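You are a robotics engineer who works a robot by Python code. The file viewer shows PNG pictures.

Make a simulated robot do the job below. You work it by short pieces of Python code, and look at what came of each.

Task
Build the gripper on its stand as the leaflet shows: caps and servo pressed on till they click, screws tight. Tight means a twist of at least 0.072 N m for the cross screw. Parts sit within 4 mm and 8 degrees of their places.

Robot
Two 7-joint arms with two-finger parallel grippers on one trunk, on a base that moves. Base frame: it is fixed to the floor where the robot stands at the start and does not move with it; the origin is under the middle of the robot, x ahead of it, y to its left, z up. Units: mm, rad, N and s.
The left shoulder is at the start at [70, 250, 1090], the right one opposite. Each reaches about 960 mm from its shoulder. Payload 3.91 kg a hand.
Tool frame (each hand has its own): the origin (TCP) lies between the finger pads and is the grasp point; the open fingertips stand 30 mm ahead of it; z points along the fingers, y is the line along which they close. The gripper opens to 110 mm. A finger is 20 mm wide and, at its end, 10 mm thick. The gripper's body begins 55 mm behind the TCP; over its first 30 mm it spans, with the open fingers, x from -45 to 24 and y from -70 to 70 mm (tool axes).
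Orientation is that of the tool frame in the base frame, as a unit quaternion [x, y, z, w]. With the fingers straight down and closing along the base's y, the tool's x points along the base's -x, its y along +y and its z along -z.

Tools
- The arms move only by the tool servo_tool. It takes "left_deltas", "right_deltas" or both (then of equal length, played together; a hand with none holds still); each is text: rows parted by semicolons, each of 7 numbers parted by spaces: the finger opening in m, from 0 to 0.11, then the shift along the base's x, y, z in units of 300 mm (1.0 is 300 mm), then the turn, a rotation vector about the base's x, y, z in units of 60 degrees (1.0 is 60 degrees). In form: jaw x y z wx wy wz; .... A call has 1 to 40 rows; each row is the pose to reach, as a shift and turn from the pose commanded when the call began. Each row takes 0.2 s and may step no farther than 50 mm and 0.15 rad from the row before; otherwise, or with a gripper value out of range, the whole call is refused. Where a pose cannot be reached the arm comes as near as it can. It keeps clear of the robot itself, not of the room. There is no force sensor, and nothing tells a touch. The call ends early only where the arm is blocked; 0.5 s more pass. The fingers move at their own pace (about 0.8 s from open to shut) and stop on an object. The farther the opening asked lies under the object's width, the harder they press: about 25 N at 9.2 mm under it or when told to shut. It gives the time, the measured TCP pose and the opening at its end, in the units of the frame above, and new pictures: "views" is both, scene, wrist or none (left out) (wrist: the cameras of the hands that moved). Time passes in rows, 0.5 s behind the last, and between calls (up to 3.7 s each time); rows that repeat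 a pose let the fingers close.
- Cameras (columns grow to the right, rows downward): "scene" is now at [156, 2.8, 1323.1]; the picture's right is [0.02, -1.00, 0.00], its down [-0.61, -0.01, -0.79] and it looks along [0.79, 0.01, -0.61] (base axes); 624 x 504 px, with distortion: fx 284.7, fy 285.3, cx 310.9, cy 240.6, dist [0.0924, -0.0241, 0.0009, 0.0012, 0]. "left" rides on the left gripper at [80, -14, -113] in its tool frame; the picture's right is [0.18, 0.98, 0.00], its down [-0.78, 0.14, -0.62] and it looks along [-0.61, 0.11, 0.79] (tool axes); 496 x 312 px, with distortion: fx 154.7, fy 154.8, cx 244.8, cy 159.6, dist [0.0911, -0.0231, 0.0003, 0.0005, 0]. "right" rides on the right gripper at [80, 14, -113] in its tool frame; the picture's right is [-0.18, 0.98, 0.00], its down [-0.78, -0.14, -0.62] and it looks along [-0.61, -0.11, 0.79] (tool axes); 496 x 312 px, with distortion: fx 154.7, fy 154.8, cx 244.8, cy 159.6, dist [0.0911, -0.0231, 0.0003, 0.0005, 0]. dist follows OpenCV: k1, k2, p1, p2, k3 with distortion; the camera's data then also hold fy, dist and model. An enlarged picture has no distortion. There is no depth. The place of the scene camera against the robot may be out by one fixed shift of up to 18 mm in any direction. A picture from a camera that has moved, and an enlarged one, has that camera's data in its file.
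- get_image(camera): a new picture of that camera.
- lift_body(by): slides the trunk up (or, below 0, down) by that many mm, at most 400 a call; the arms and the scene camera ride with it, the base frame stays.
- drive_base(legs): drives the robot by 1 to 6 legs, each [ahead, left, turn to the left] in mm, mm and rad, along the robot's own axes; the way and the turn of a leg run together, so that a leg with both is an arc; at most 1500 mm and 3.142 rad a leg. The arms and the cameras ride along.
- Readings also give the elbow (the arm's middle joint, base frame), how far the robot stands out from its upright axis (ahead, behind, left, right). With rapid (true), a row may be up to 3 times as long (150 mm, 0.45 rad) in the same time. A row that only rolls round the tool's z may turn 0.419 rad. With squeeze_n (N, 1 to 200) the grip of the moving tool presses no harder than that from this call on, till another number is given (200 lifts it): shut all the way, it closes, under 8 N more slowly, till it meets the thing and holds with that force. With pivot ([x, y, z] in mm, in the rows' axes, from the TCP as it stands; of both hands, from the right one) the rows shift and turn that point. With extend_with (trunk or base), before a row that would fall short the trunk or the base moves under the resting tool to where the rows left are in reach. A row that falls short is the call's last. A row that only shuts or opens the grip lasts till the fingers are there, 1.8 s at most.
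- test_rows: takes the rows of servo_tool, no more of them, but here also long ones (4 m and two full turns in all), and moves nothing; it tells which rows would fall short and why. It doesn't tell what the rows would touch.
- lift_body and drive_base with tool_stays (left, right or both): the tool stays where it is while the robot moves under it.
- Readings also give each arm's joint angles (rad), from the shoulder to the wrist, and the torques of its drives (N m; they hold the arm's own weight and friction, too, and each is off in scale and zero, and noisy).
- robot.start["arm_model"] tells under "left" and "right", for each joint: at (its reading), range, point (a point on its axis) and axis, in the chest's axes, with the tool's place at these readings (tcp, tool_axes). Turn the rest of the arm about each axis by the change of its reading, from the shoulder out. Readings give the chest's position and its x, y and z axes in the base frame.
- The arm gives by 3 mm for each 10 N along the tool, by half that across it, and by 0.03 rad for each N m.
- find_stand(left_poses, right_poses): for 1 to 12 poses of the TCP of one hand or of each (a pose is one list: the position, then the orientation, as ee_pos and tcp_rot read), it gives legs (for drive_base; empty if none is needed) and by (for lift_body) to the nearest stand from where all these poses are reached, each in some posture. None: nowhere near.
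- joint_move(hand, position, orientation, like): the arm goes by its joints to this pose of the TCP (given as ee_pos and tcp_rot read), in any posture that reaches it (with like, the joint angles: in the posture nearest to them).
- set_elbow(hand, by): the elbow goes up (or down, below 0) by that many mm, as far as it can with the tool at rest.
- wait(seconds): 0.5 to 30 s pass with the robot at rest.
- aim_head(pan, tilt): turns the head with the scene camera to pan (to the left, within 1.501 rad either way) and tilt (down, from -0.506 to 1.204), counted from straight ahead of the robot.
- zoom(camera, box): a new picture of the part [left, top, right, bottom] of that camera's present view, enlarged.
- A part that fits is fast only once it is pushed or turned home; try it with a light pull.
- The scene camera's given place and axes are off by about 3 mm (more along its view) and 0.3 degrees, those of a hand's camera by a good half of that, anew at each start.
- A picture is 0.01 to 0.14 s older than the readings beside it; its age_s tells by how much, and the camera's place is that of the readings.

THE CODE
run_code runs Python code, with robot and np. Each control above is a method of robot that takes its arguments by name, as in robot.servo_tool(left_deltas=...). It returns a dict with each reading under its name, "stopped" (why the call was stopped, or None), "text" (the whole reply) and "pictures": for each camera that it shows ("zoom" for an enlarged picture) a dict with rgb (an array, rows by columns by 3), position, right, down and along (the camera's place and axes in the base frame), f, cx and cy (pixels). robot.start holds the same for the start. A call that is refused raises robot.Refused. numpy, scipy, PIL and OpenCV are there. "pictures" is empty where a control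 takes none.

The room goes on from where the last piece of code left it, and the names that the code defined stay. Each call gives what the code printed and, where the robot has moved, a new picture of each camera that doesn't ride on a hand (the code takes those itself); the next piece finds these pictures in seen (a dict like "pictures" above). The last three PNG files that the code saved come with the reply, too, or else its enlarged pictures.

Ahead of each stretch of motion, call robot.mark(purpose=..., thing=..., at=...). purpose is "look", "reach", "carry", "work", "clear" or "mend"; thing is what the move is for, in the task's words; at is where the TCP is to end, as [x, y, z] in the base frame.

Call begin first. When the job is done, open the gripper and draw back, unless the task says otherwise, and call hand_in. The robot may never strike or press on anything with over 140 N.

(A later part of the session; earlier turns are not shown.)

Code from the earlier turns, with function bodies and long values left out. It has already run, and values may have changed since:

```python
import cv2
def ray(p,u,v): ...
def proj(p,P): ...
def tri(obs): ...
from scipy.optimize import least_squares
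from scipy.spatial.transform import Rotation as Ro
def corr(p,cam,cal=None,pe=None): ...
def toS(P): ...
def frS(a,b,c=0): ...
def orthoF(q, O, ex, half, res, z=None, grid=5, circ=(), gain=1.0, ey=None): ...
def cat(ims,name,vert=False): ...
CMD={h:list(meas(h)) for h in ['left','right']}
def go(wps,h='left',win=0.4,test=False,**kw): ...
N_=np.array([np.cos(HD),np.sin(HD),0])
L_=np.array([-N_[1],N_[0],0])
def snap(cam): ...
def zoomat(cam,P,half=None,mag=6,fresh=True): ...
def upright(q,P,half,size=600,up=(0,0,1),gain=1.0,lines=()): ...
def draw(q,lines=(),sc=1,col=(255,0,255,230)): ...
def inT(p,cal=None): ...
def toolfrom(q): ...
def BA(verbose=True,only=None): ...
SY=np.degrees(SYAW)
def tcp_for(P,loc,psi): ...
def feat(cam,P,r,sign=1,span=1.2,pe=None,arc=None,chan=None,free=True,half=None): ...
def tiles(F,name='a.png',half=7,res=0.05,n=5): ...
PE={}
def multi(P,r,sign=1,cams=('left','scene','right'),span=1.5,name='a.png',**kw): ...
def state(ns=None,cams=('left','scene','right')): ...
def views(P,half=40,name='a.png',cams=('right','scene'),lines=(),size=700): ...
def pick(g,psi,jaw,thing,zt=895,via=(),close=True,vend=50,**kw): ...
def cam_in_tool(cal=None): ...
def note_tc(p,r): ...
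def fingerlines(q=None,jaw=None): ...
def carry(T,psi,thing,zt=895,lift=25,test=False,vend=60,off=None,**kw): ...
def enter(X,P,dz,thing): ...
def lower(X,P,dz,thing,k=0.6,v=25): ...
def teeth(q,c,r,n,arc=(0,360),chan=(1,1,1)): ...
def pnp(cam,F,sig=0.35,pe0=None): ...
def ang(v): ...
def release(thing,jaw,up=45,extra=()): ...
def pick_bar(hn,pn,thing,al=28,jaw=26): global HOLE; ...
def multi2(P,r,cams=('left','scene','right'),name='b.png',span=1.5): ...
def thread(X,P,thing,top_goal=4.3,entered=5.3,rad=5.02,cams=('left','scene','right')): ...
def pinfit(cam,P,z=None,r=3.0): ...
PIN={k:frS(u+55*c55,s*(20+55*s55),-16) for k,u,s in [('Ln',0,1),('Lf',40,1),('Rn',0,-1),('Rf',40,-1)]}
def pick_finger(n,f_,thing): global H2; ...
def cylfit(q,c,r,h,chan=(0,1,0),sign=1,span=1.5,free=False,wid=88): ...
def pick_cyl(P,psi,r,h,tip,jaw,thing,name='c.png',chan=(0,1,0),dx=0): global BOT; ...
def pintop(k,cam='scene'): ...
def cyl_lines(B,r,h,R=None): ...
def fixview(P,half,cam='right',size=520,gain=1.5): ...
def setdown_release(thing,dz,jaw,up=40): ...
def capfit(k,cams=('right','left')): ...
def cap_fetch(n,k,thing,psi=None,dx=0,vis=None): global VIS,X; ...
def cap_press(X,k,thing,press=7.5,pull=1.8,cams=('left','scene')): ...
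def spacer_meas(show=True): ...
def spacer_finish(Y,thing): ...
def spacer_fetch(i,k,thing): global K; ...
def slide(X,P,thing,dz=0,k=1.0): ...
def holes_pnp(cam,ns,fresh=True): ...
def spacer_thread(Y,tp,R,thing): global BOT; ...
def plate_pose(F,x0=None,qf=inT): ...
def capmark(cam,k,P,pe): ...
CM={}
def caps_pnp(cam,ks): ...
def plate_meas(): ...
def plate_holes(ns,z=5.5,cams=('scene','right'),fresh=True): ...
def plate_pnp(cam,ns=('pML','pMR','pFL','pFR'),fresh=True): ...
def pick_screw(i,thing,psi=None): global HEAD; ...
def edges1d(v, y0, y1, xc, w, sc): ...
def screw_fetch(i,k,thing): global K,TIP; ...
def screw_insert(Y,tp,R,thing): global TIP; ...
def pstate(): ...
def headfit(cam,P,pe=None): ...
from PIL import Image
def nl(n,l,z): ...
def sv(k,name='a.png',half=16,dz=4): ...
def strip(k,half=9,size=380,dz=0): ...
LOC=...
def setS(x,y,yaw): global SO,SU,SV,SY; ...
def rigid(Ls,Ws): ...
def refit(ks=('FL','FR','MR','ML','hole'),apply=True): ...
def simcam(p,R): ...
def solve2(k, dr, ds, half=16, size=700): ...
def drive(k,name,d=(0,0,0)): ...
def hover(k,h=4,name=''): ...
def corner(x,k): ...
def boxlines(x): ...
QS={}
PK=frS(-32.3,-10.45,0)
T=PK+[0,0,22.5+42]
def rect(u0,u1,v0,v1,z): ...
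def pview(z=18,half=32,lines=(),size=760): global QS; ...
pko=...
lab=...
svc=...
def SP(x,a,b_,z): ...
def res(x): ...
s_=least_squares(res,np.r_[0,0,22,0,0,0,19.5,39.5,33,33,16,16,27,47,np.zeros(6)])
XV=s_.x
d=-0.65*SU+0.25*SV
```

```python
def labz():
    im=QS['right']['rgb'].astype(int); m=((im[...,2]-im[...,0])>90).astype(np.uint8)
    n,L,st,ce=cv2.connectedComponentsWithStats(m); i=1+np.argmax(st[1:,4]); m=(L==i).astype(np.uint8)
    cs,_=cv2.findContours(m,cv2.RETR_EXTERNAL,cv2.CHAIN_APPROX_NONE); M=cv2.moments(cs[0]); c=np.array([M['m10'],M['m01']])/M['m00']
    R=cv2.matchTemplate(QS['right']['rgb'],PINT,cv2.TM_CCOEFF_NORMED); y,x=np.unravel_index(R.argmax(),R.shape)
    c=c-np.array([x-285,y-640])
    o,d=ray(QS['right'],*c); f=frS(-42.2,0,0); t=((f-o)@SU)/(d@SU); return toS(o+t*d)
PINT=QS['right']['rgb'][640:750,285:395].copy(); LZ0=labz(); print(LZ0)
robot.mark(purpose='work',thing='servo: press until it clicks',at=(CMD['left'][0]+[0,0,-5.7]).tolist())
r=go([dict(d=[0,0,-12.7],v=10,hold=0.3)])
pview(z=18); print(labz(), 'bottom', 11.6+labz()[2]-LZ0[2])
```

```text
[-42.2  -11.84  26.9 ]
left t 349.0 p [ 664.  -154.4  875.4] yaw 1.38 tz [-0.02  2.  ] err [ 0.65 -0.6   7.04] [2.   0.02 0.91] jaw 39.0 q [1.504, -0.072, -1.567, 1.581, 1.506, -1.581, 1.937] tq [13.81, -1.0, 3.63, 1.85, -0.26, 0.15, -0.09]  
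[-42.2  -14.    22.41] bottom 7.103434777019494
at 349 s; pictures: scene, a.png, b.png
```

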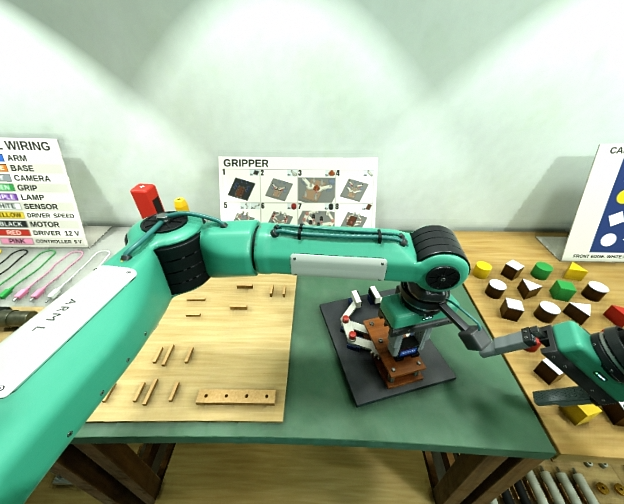

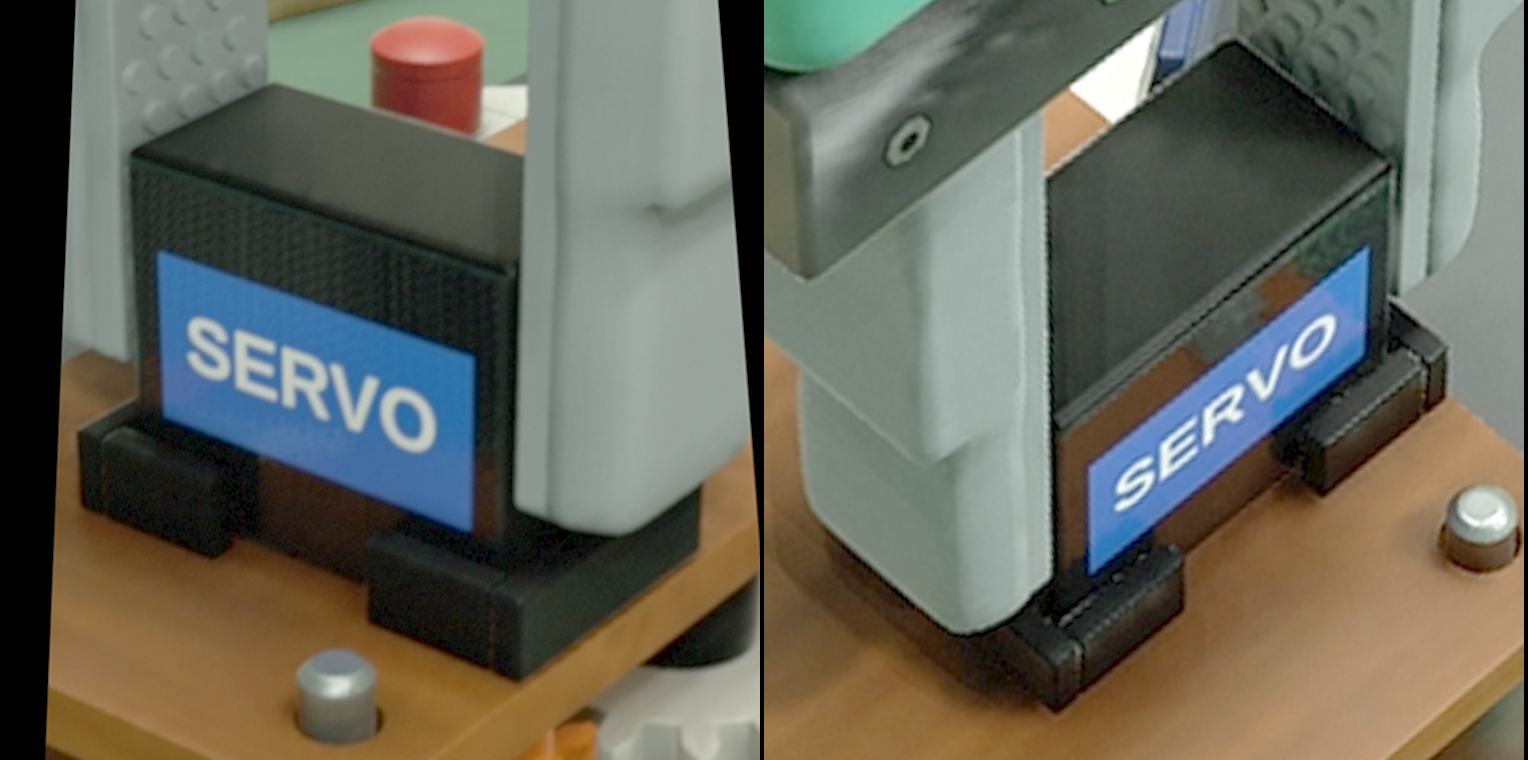

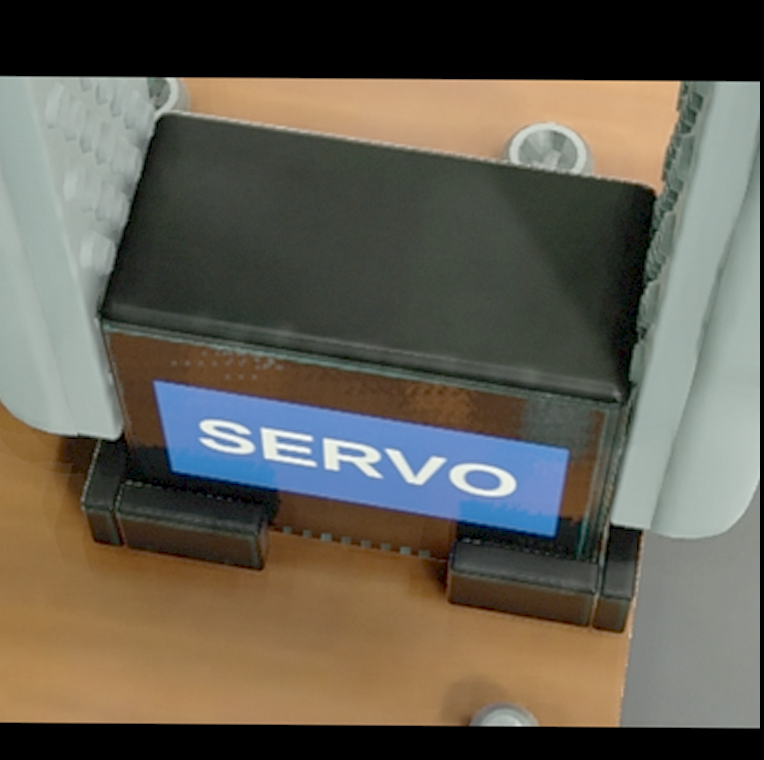

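```python
def sheight():
    # label shift against the near pin, in the right hand's view
    im=QS['right']['rgb']
    R=cv2.matchTemplate(im,PINT,cv2.TM_CCOEFF_NORMED); y,x=np.unravel_index(R.argmax(),R.shape)
    R2=cv2.matchTemplate(im,LABT,cv2.TM_CCOEFF_NORMED); y2,x2=np.unravel_index(R2.argmax(),R2.shape)
    return (x2-x,y2-y),(x,y)
LABT=QS['right']['rgb'][300:470,175:450].copy(); H0=sheight(); print(H0); IM_PRESS=draw(QS['right'])
o,d=ray(QS['right'],474,533); print('label corners',[toS(tri([(QS['right'],*a),(QS['scene'],*b_)])[0]).round(2) for a,b_ in [((157,250),(324,466)),((476,355),(605,246))]])
robot.mark(purpose='work',thing='servo: light pull to check the click',at=(CMD['left'][0]+[0,0,9.8]).tolist())
r=go([dict(d=[0,0,9.8],v=14,hold=0.2)])
pview(z=18); print(sheight())
cat([IM_PRESS,draw(QS['right'])],'c.png')
```

```text
((np.int64(-109), np.int64(-340)), (np.int64(284), np.int64(640)))
label corners [array([-41.92,   4.94,  29.53]), array([-41.78, -27.53,  29.56])]
left t 350.5 p [ 664.1 -154.4  875.4] yaw 1.38 tz [-0.05  4.  ] err [ 0.75 -0.6  -2.76] [4.   0.05 0.91] jaw 39.0 q [1.506, -0.07, -1.566, 1.588, 1.506, -1.583, 1.941] tq [19.31, -0.43, 10.5, 1.87, -0.28, -0.51, -0.04]  
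((np.int64(-108), np.int64(-341)), (np.int64(283), np.int64(641)))
at 351 s; pictures: scene, a.png, b.png, c.png
```

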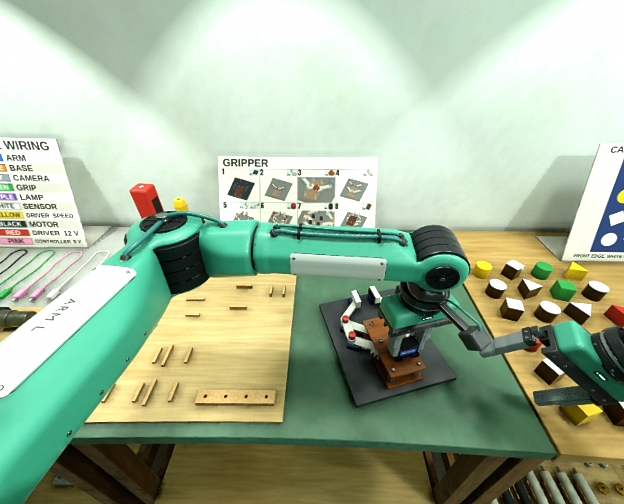

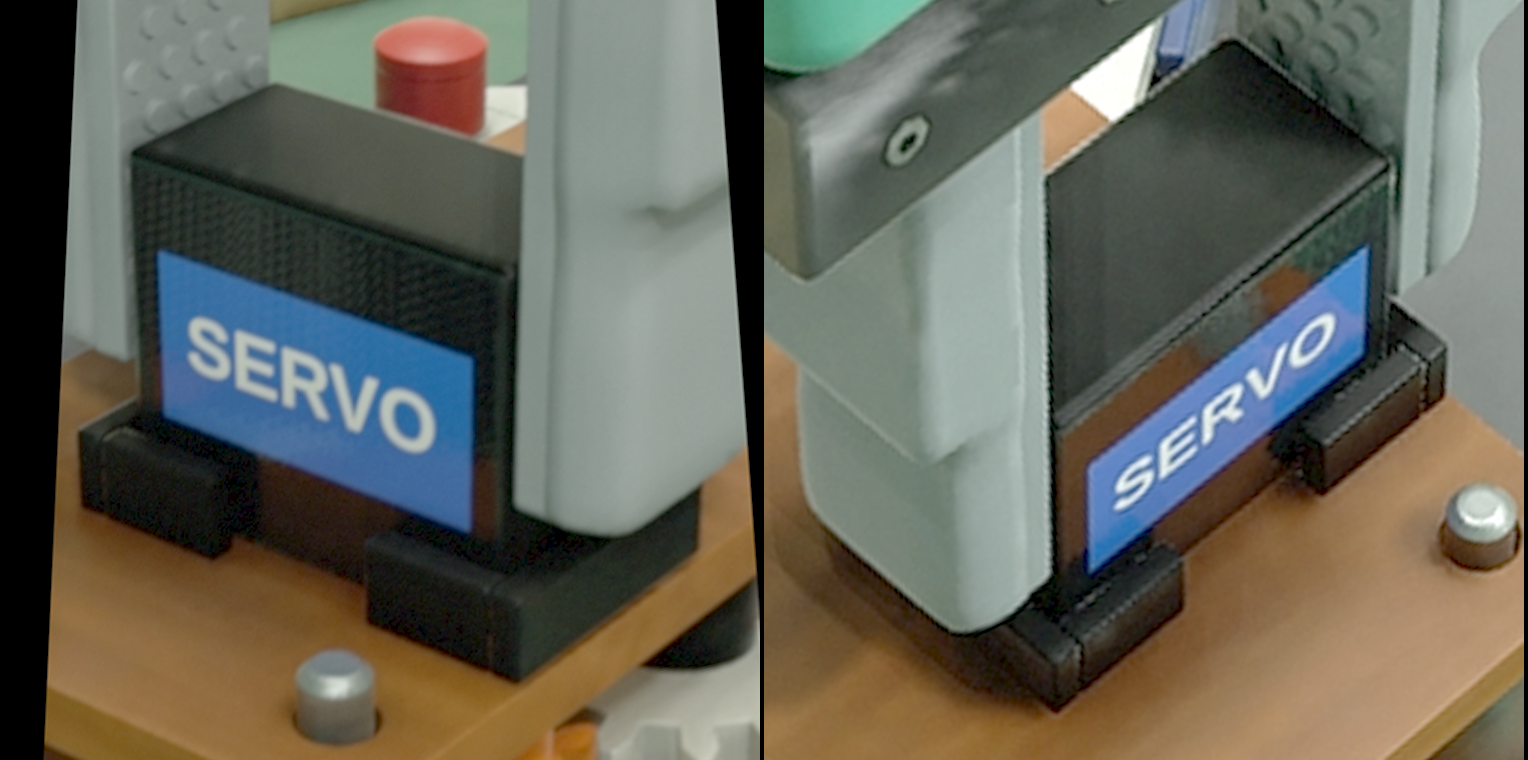

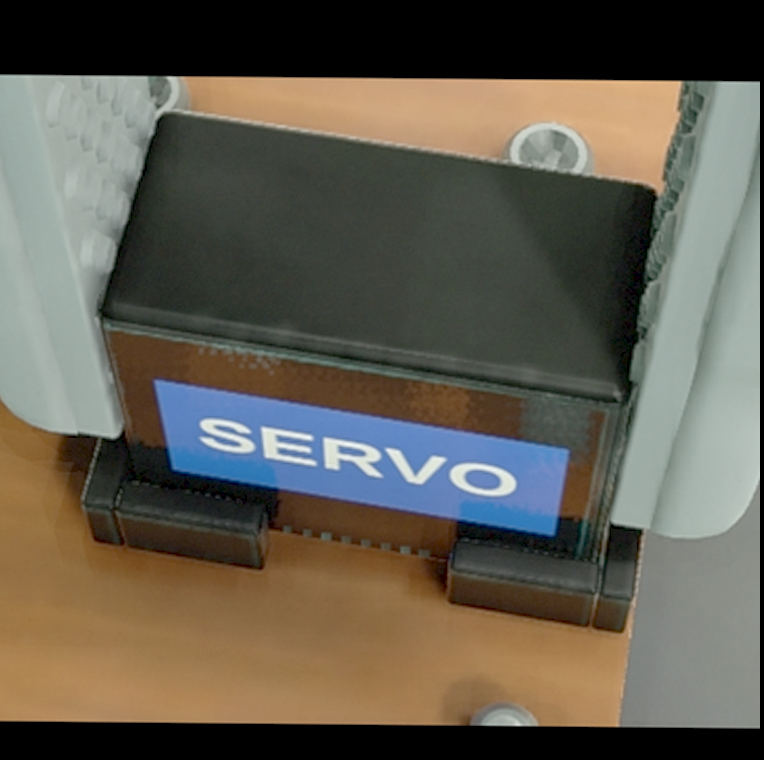

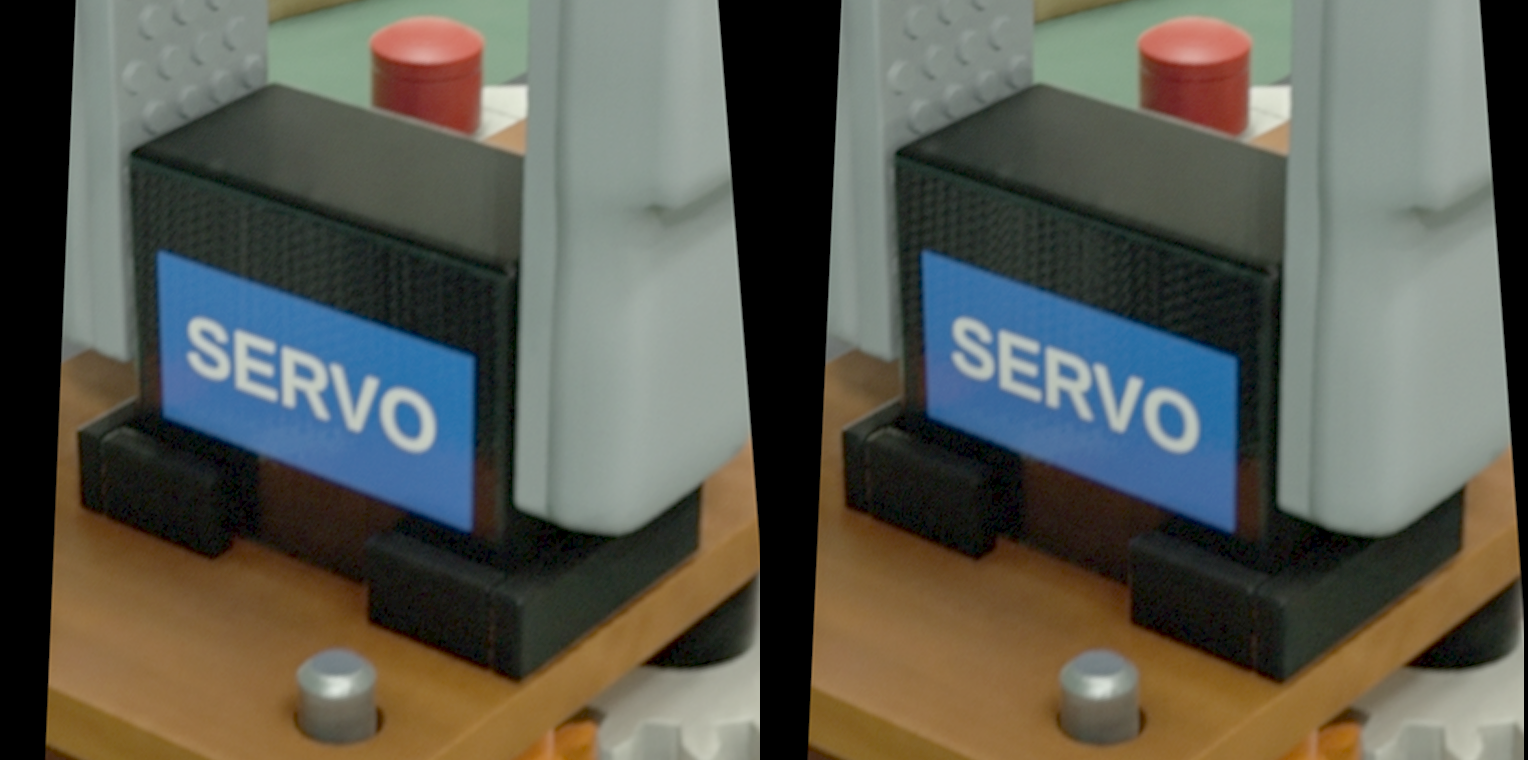

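```python
p0=CMD['left'][0].copy(); E=p0+[0,0,85]+L_*150-N_*50
robot.mark(purpose='clear',thing='servo',at=E.tolist())
wl=[dict(d=[0,0,-2.4],v=12),dict(jaw=62,hold=0.3),dict(d=[0,0,50],v=100),dict(p=p0+[0,0,75]+L_*30-N_*10,v=150),dict(p=E,jaw=100,v=180)]
go(wl,win=0.3,test=True)
r=go(wl,win=0.3)
refit(('FL','FR','ML'),apply=False)
p=zoomat('scene',frS(35,0,-10),110); Image.fromarray(p['rgb']).resize((1248,1006),Image.LANCZOS).save('a.png')
z=robot.zoom(camera='scene',box=[296,228,378,272])['pictures']['zoom']; Image.fromarray(z['rgb']).resize((1248,1006),Image.LANCZOS).save('b.png')
p=zoomat('right',frS(10,0,0),70); cat([draw(upright(corr(p,'right'),frS(10,0,0),85,1000,gain=1.7))],'c.png')
```

```text
12 rows every row is in reach
left t 353.6 p [652.6   2.4 963.2] yaw 1.38 tz [-0.05  4.  ] err [-0.68 -1.59  0.04] [4.   0.05 0.91] jaw 100.2 q [1.621, 0.286, -1.436, 2.049, 1.684, -1.682, 2.058] tq [16.87, -0.07, 7.79, 0.16, -0.11, -0.31, -0.16]  
FL [-0.21  0.44 -3.3 ] 2.23 0.088 False
FR [ 0.   0.  -3.3] 2.84 0.049 True
ML [-0.04 -0.19 -3.3 ] 2.84 0.04 True
stand 696.08 -143.31 1.29 [0.05 0.05]
at 354 s; pictures: scene, a.png, b.png, c.png
```

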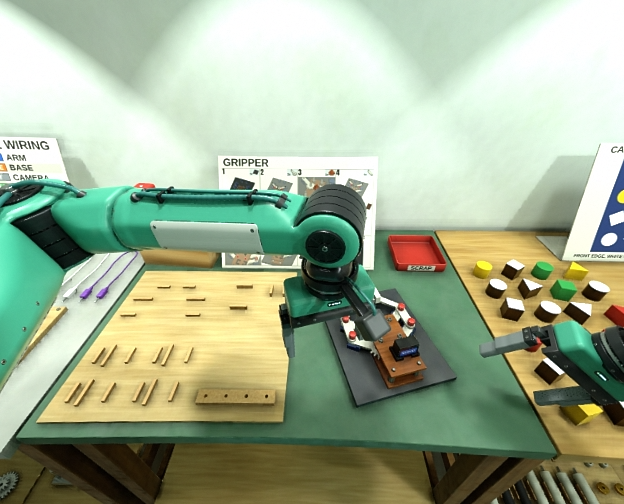

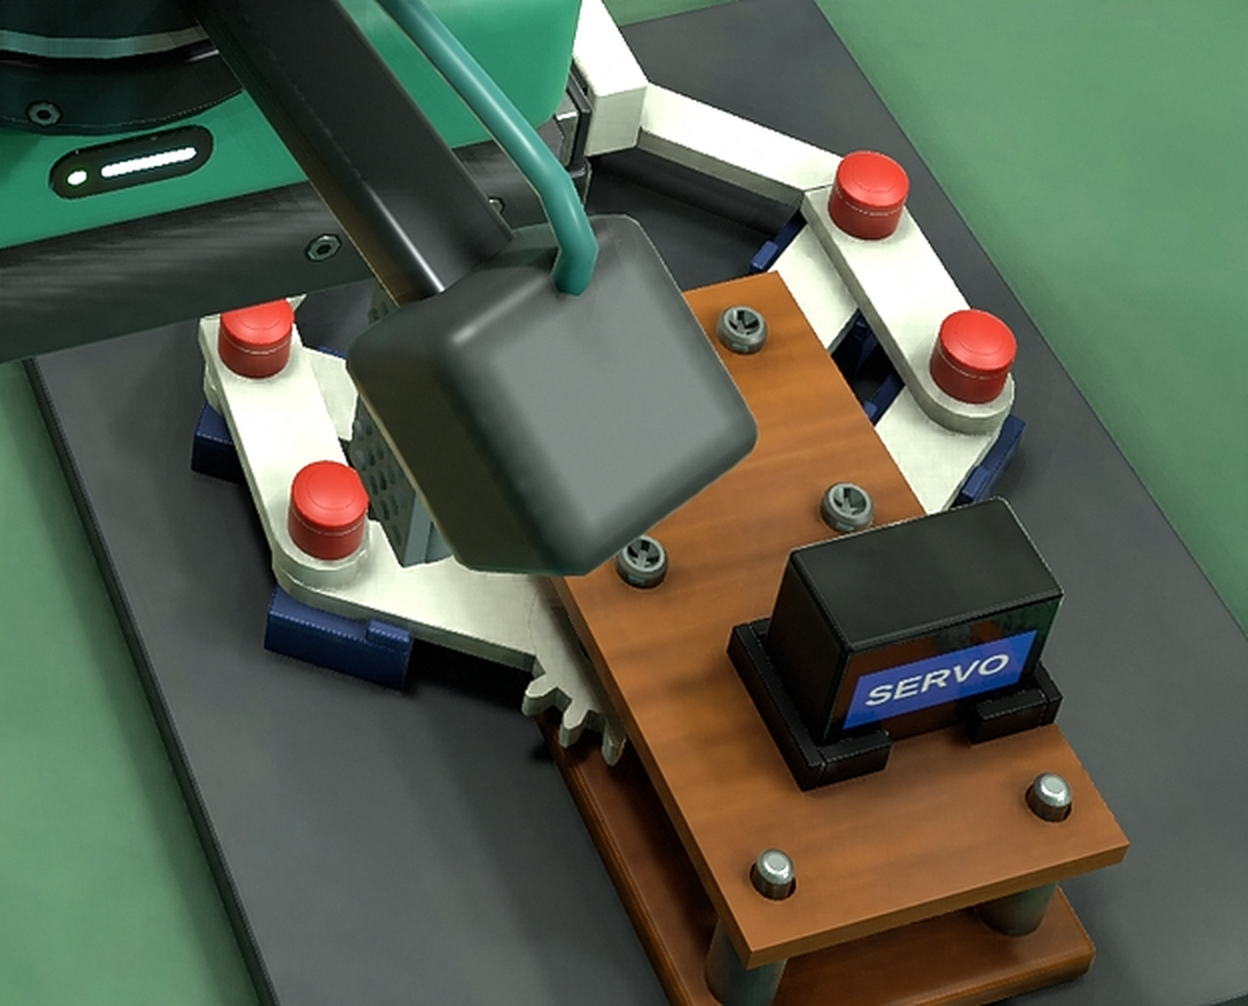

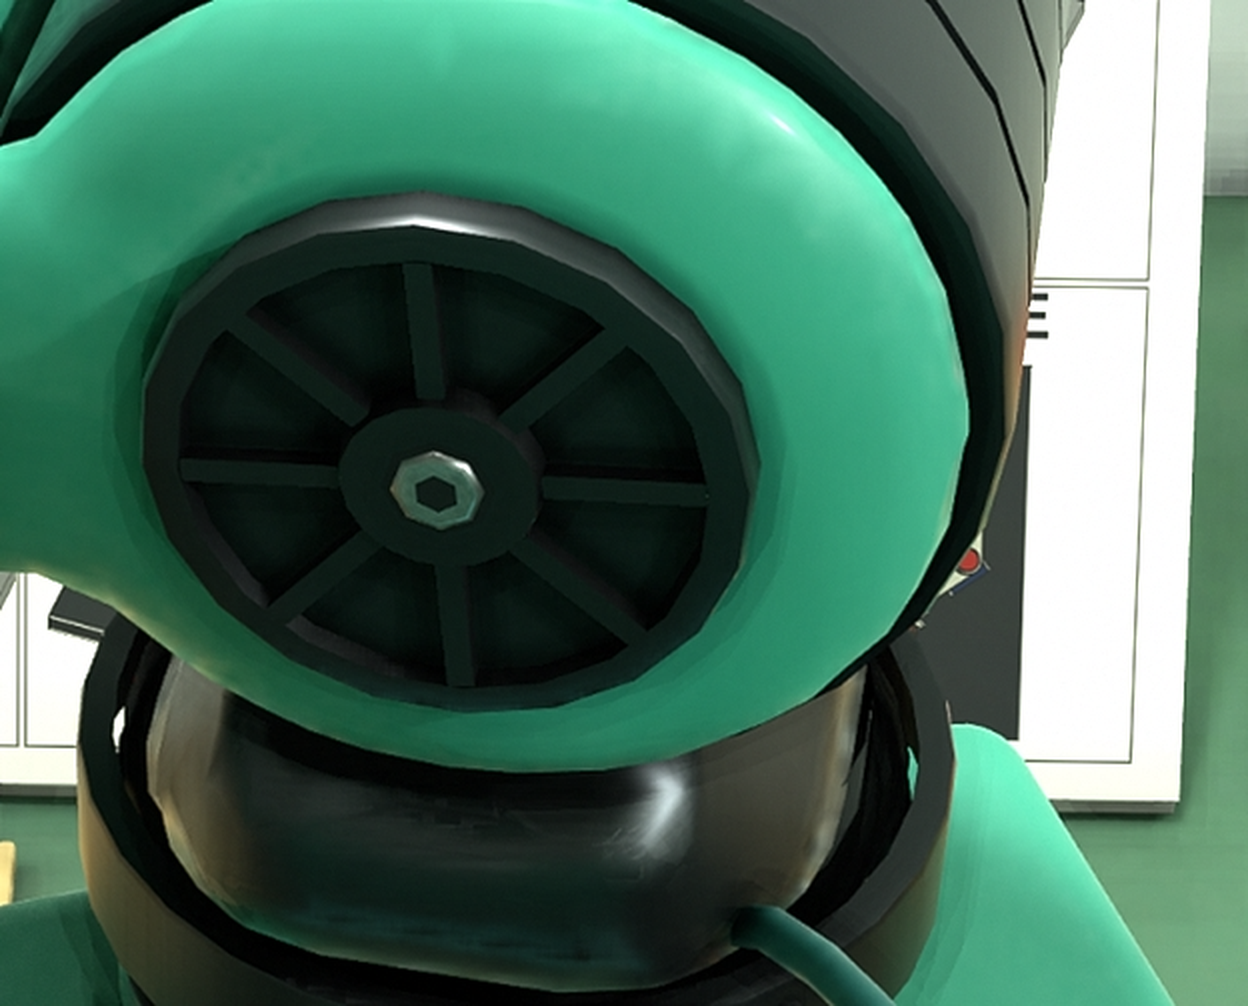

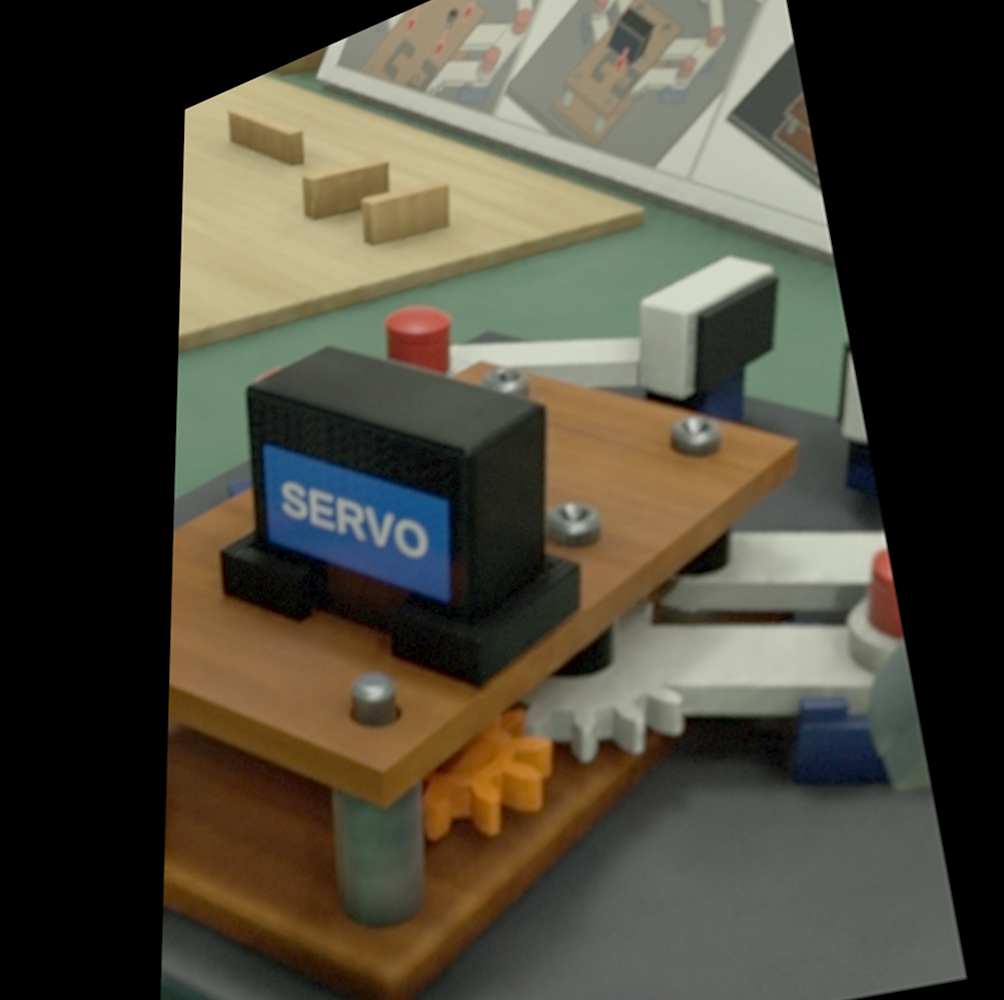

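```python
snap('scene')
for k in ('Ln','Rn','Rf'):
    a=capmark('scene',k,CM['scene',k],PE['scene']); print(k,(toS(a['c'])-LOC['CM']['scene',k]).round(2),a['e'])
p=zoomat('left',frS(40,0,-10),85); q=corr(p,'left')
cat([orthoF(q,frS(40,0,-9.5),SU,(125,110),0.25,grid=0,gain=1.3,circ=[(LOC['CM']['scene',k][0]-40,LOC['CM']['scene',k][1],7) for k in ('Ln','Lf','Rn','Rf')])],'a.png')
Pd=np.array([1115.,290,900]); p=zoomat('right',Pd,100); cat([draw(upright(corr(p,'right'),Pd,140,600,gain=1.5))],'b.png')
l=snap('left');Image.fromarray(l['rgb']).resize((992,624)).save('c.png')
```

```text
Ln [ 0.7  -0.52  0.  ] 0.038
Rn [-0.76 -0.11  0.  ] 0.032
Rf [-1.22 -0.48  0.  ] 0.058
at 354 s; pictures: a.png, b.png, c.png
```

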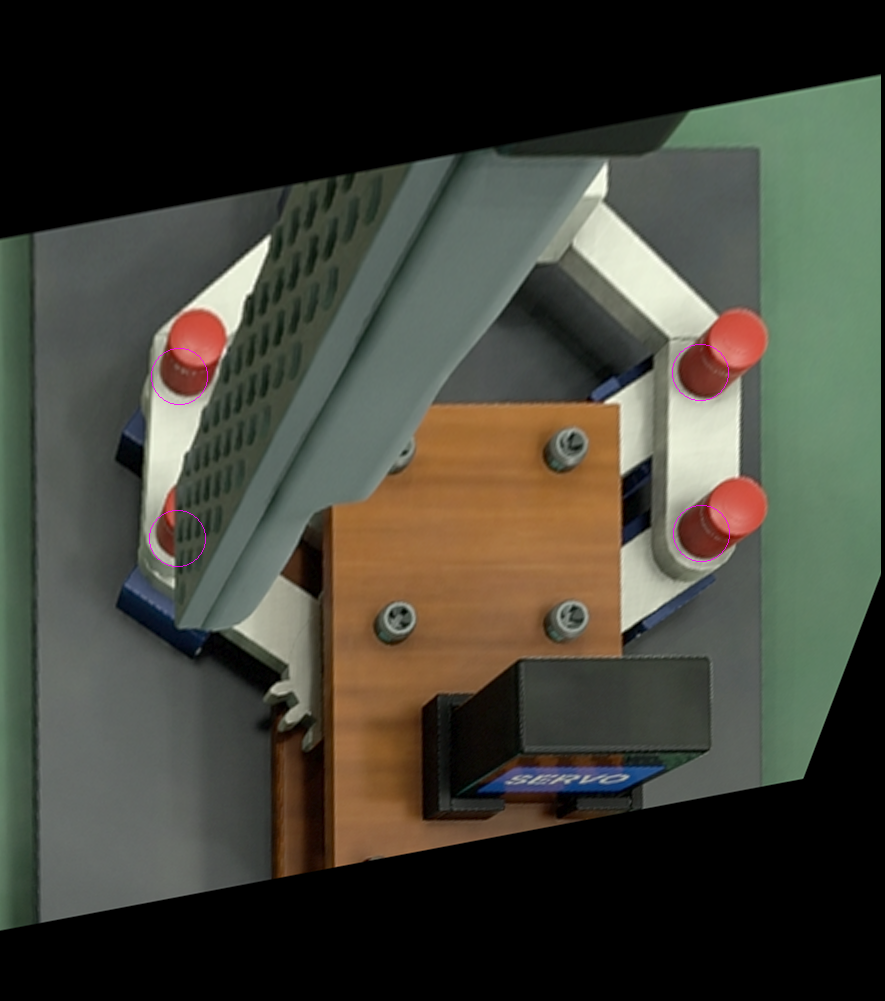

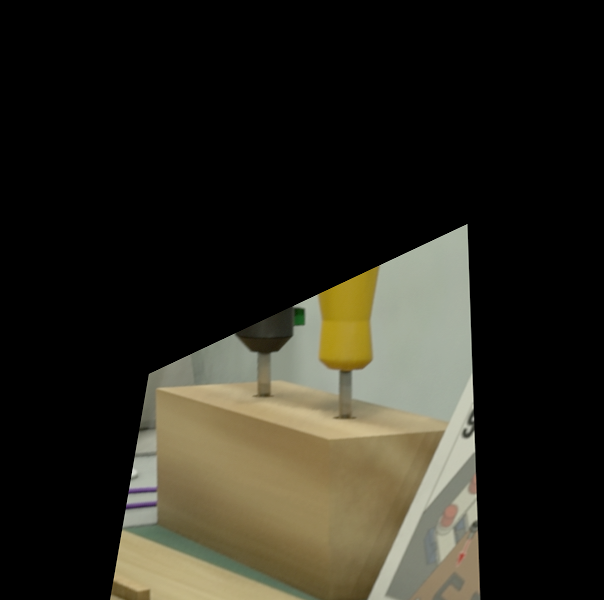

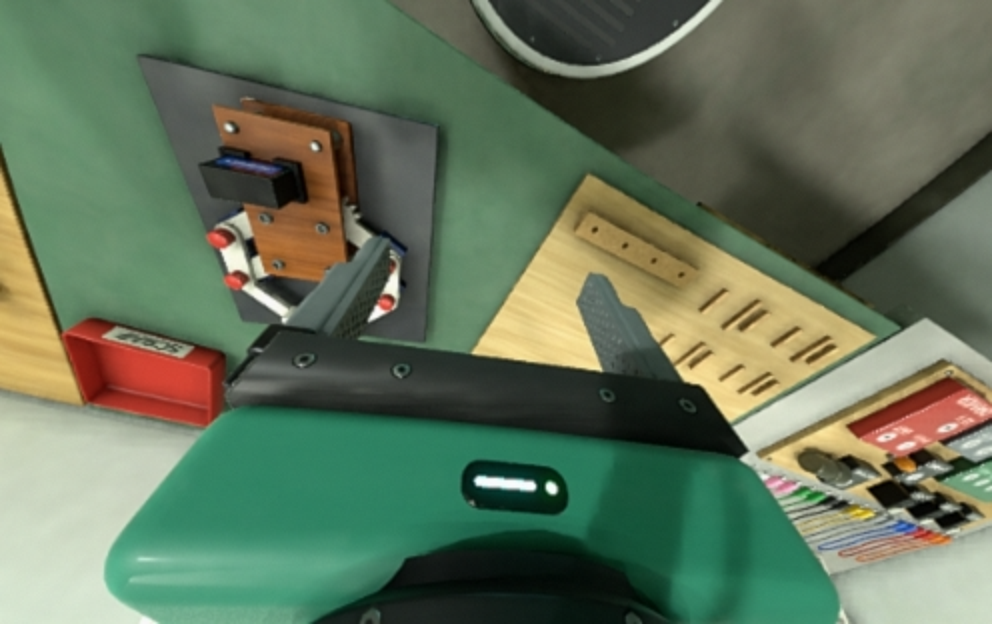

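Request:
hand_in()

```text
Handed in.
```

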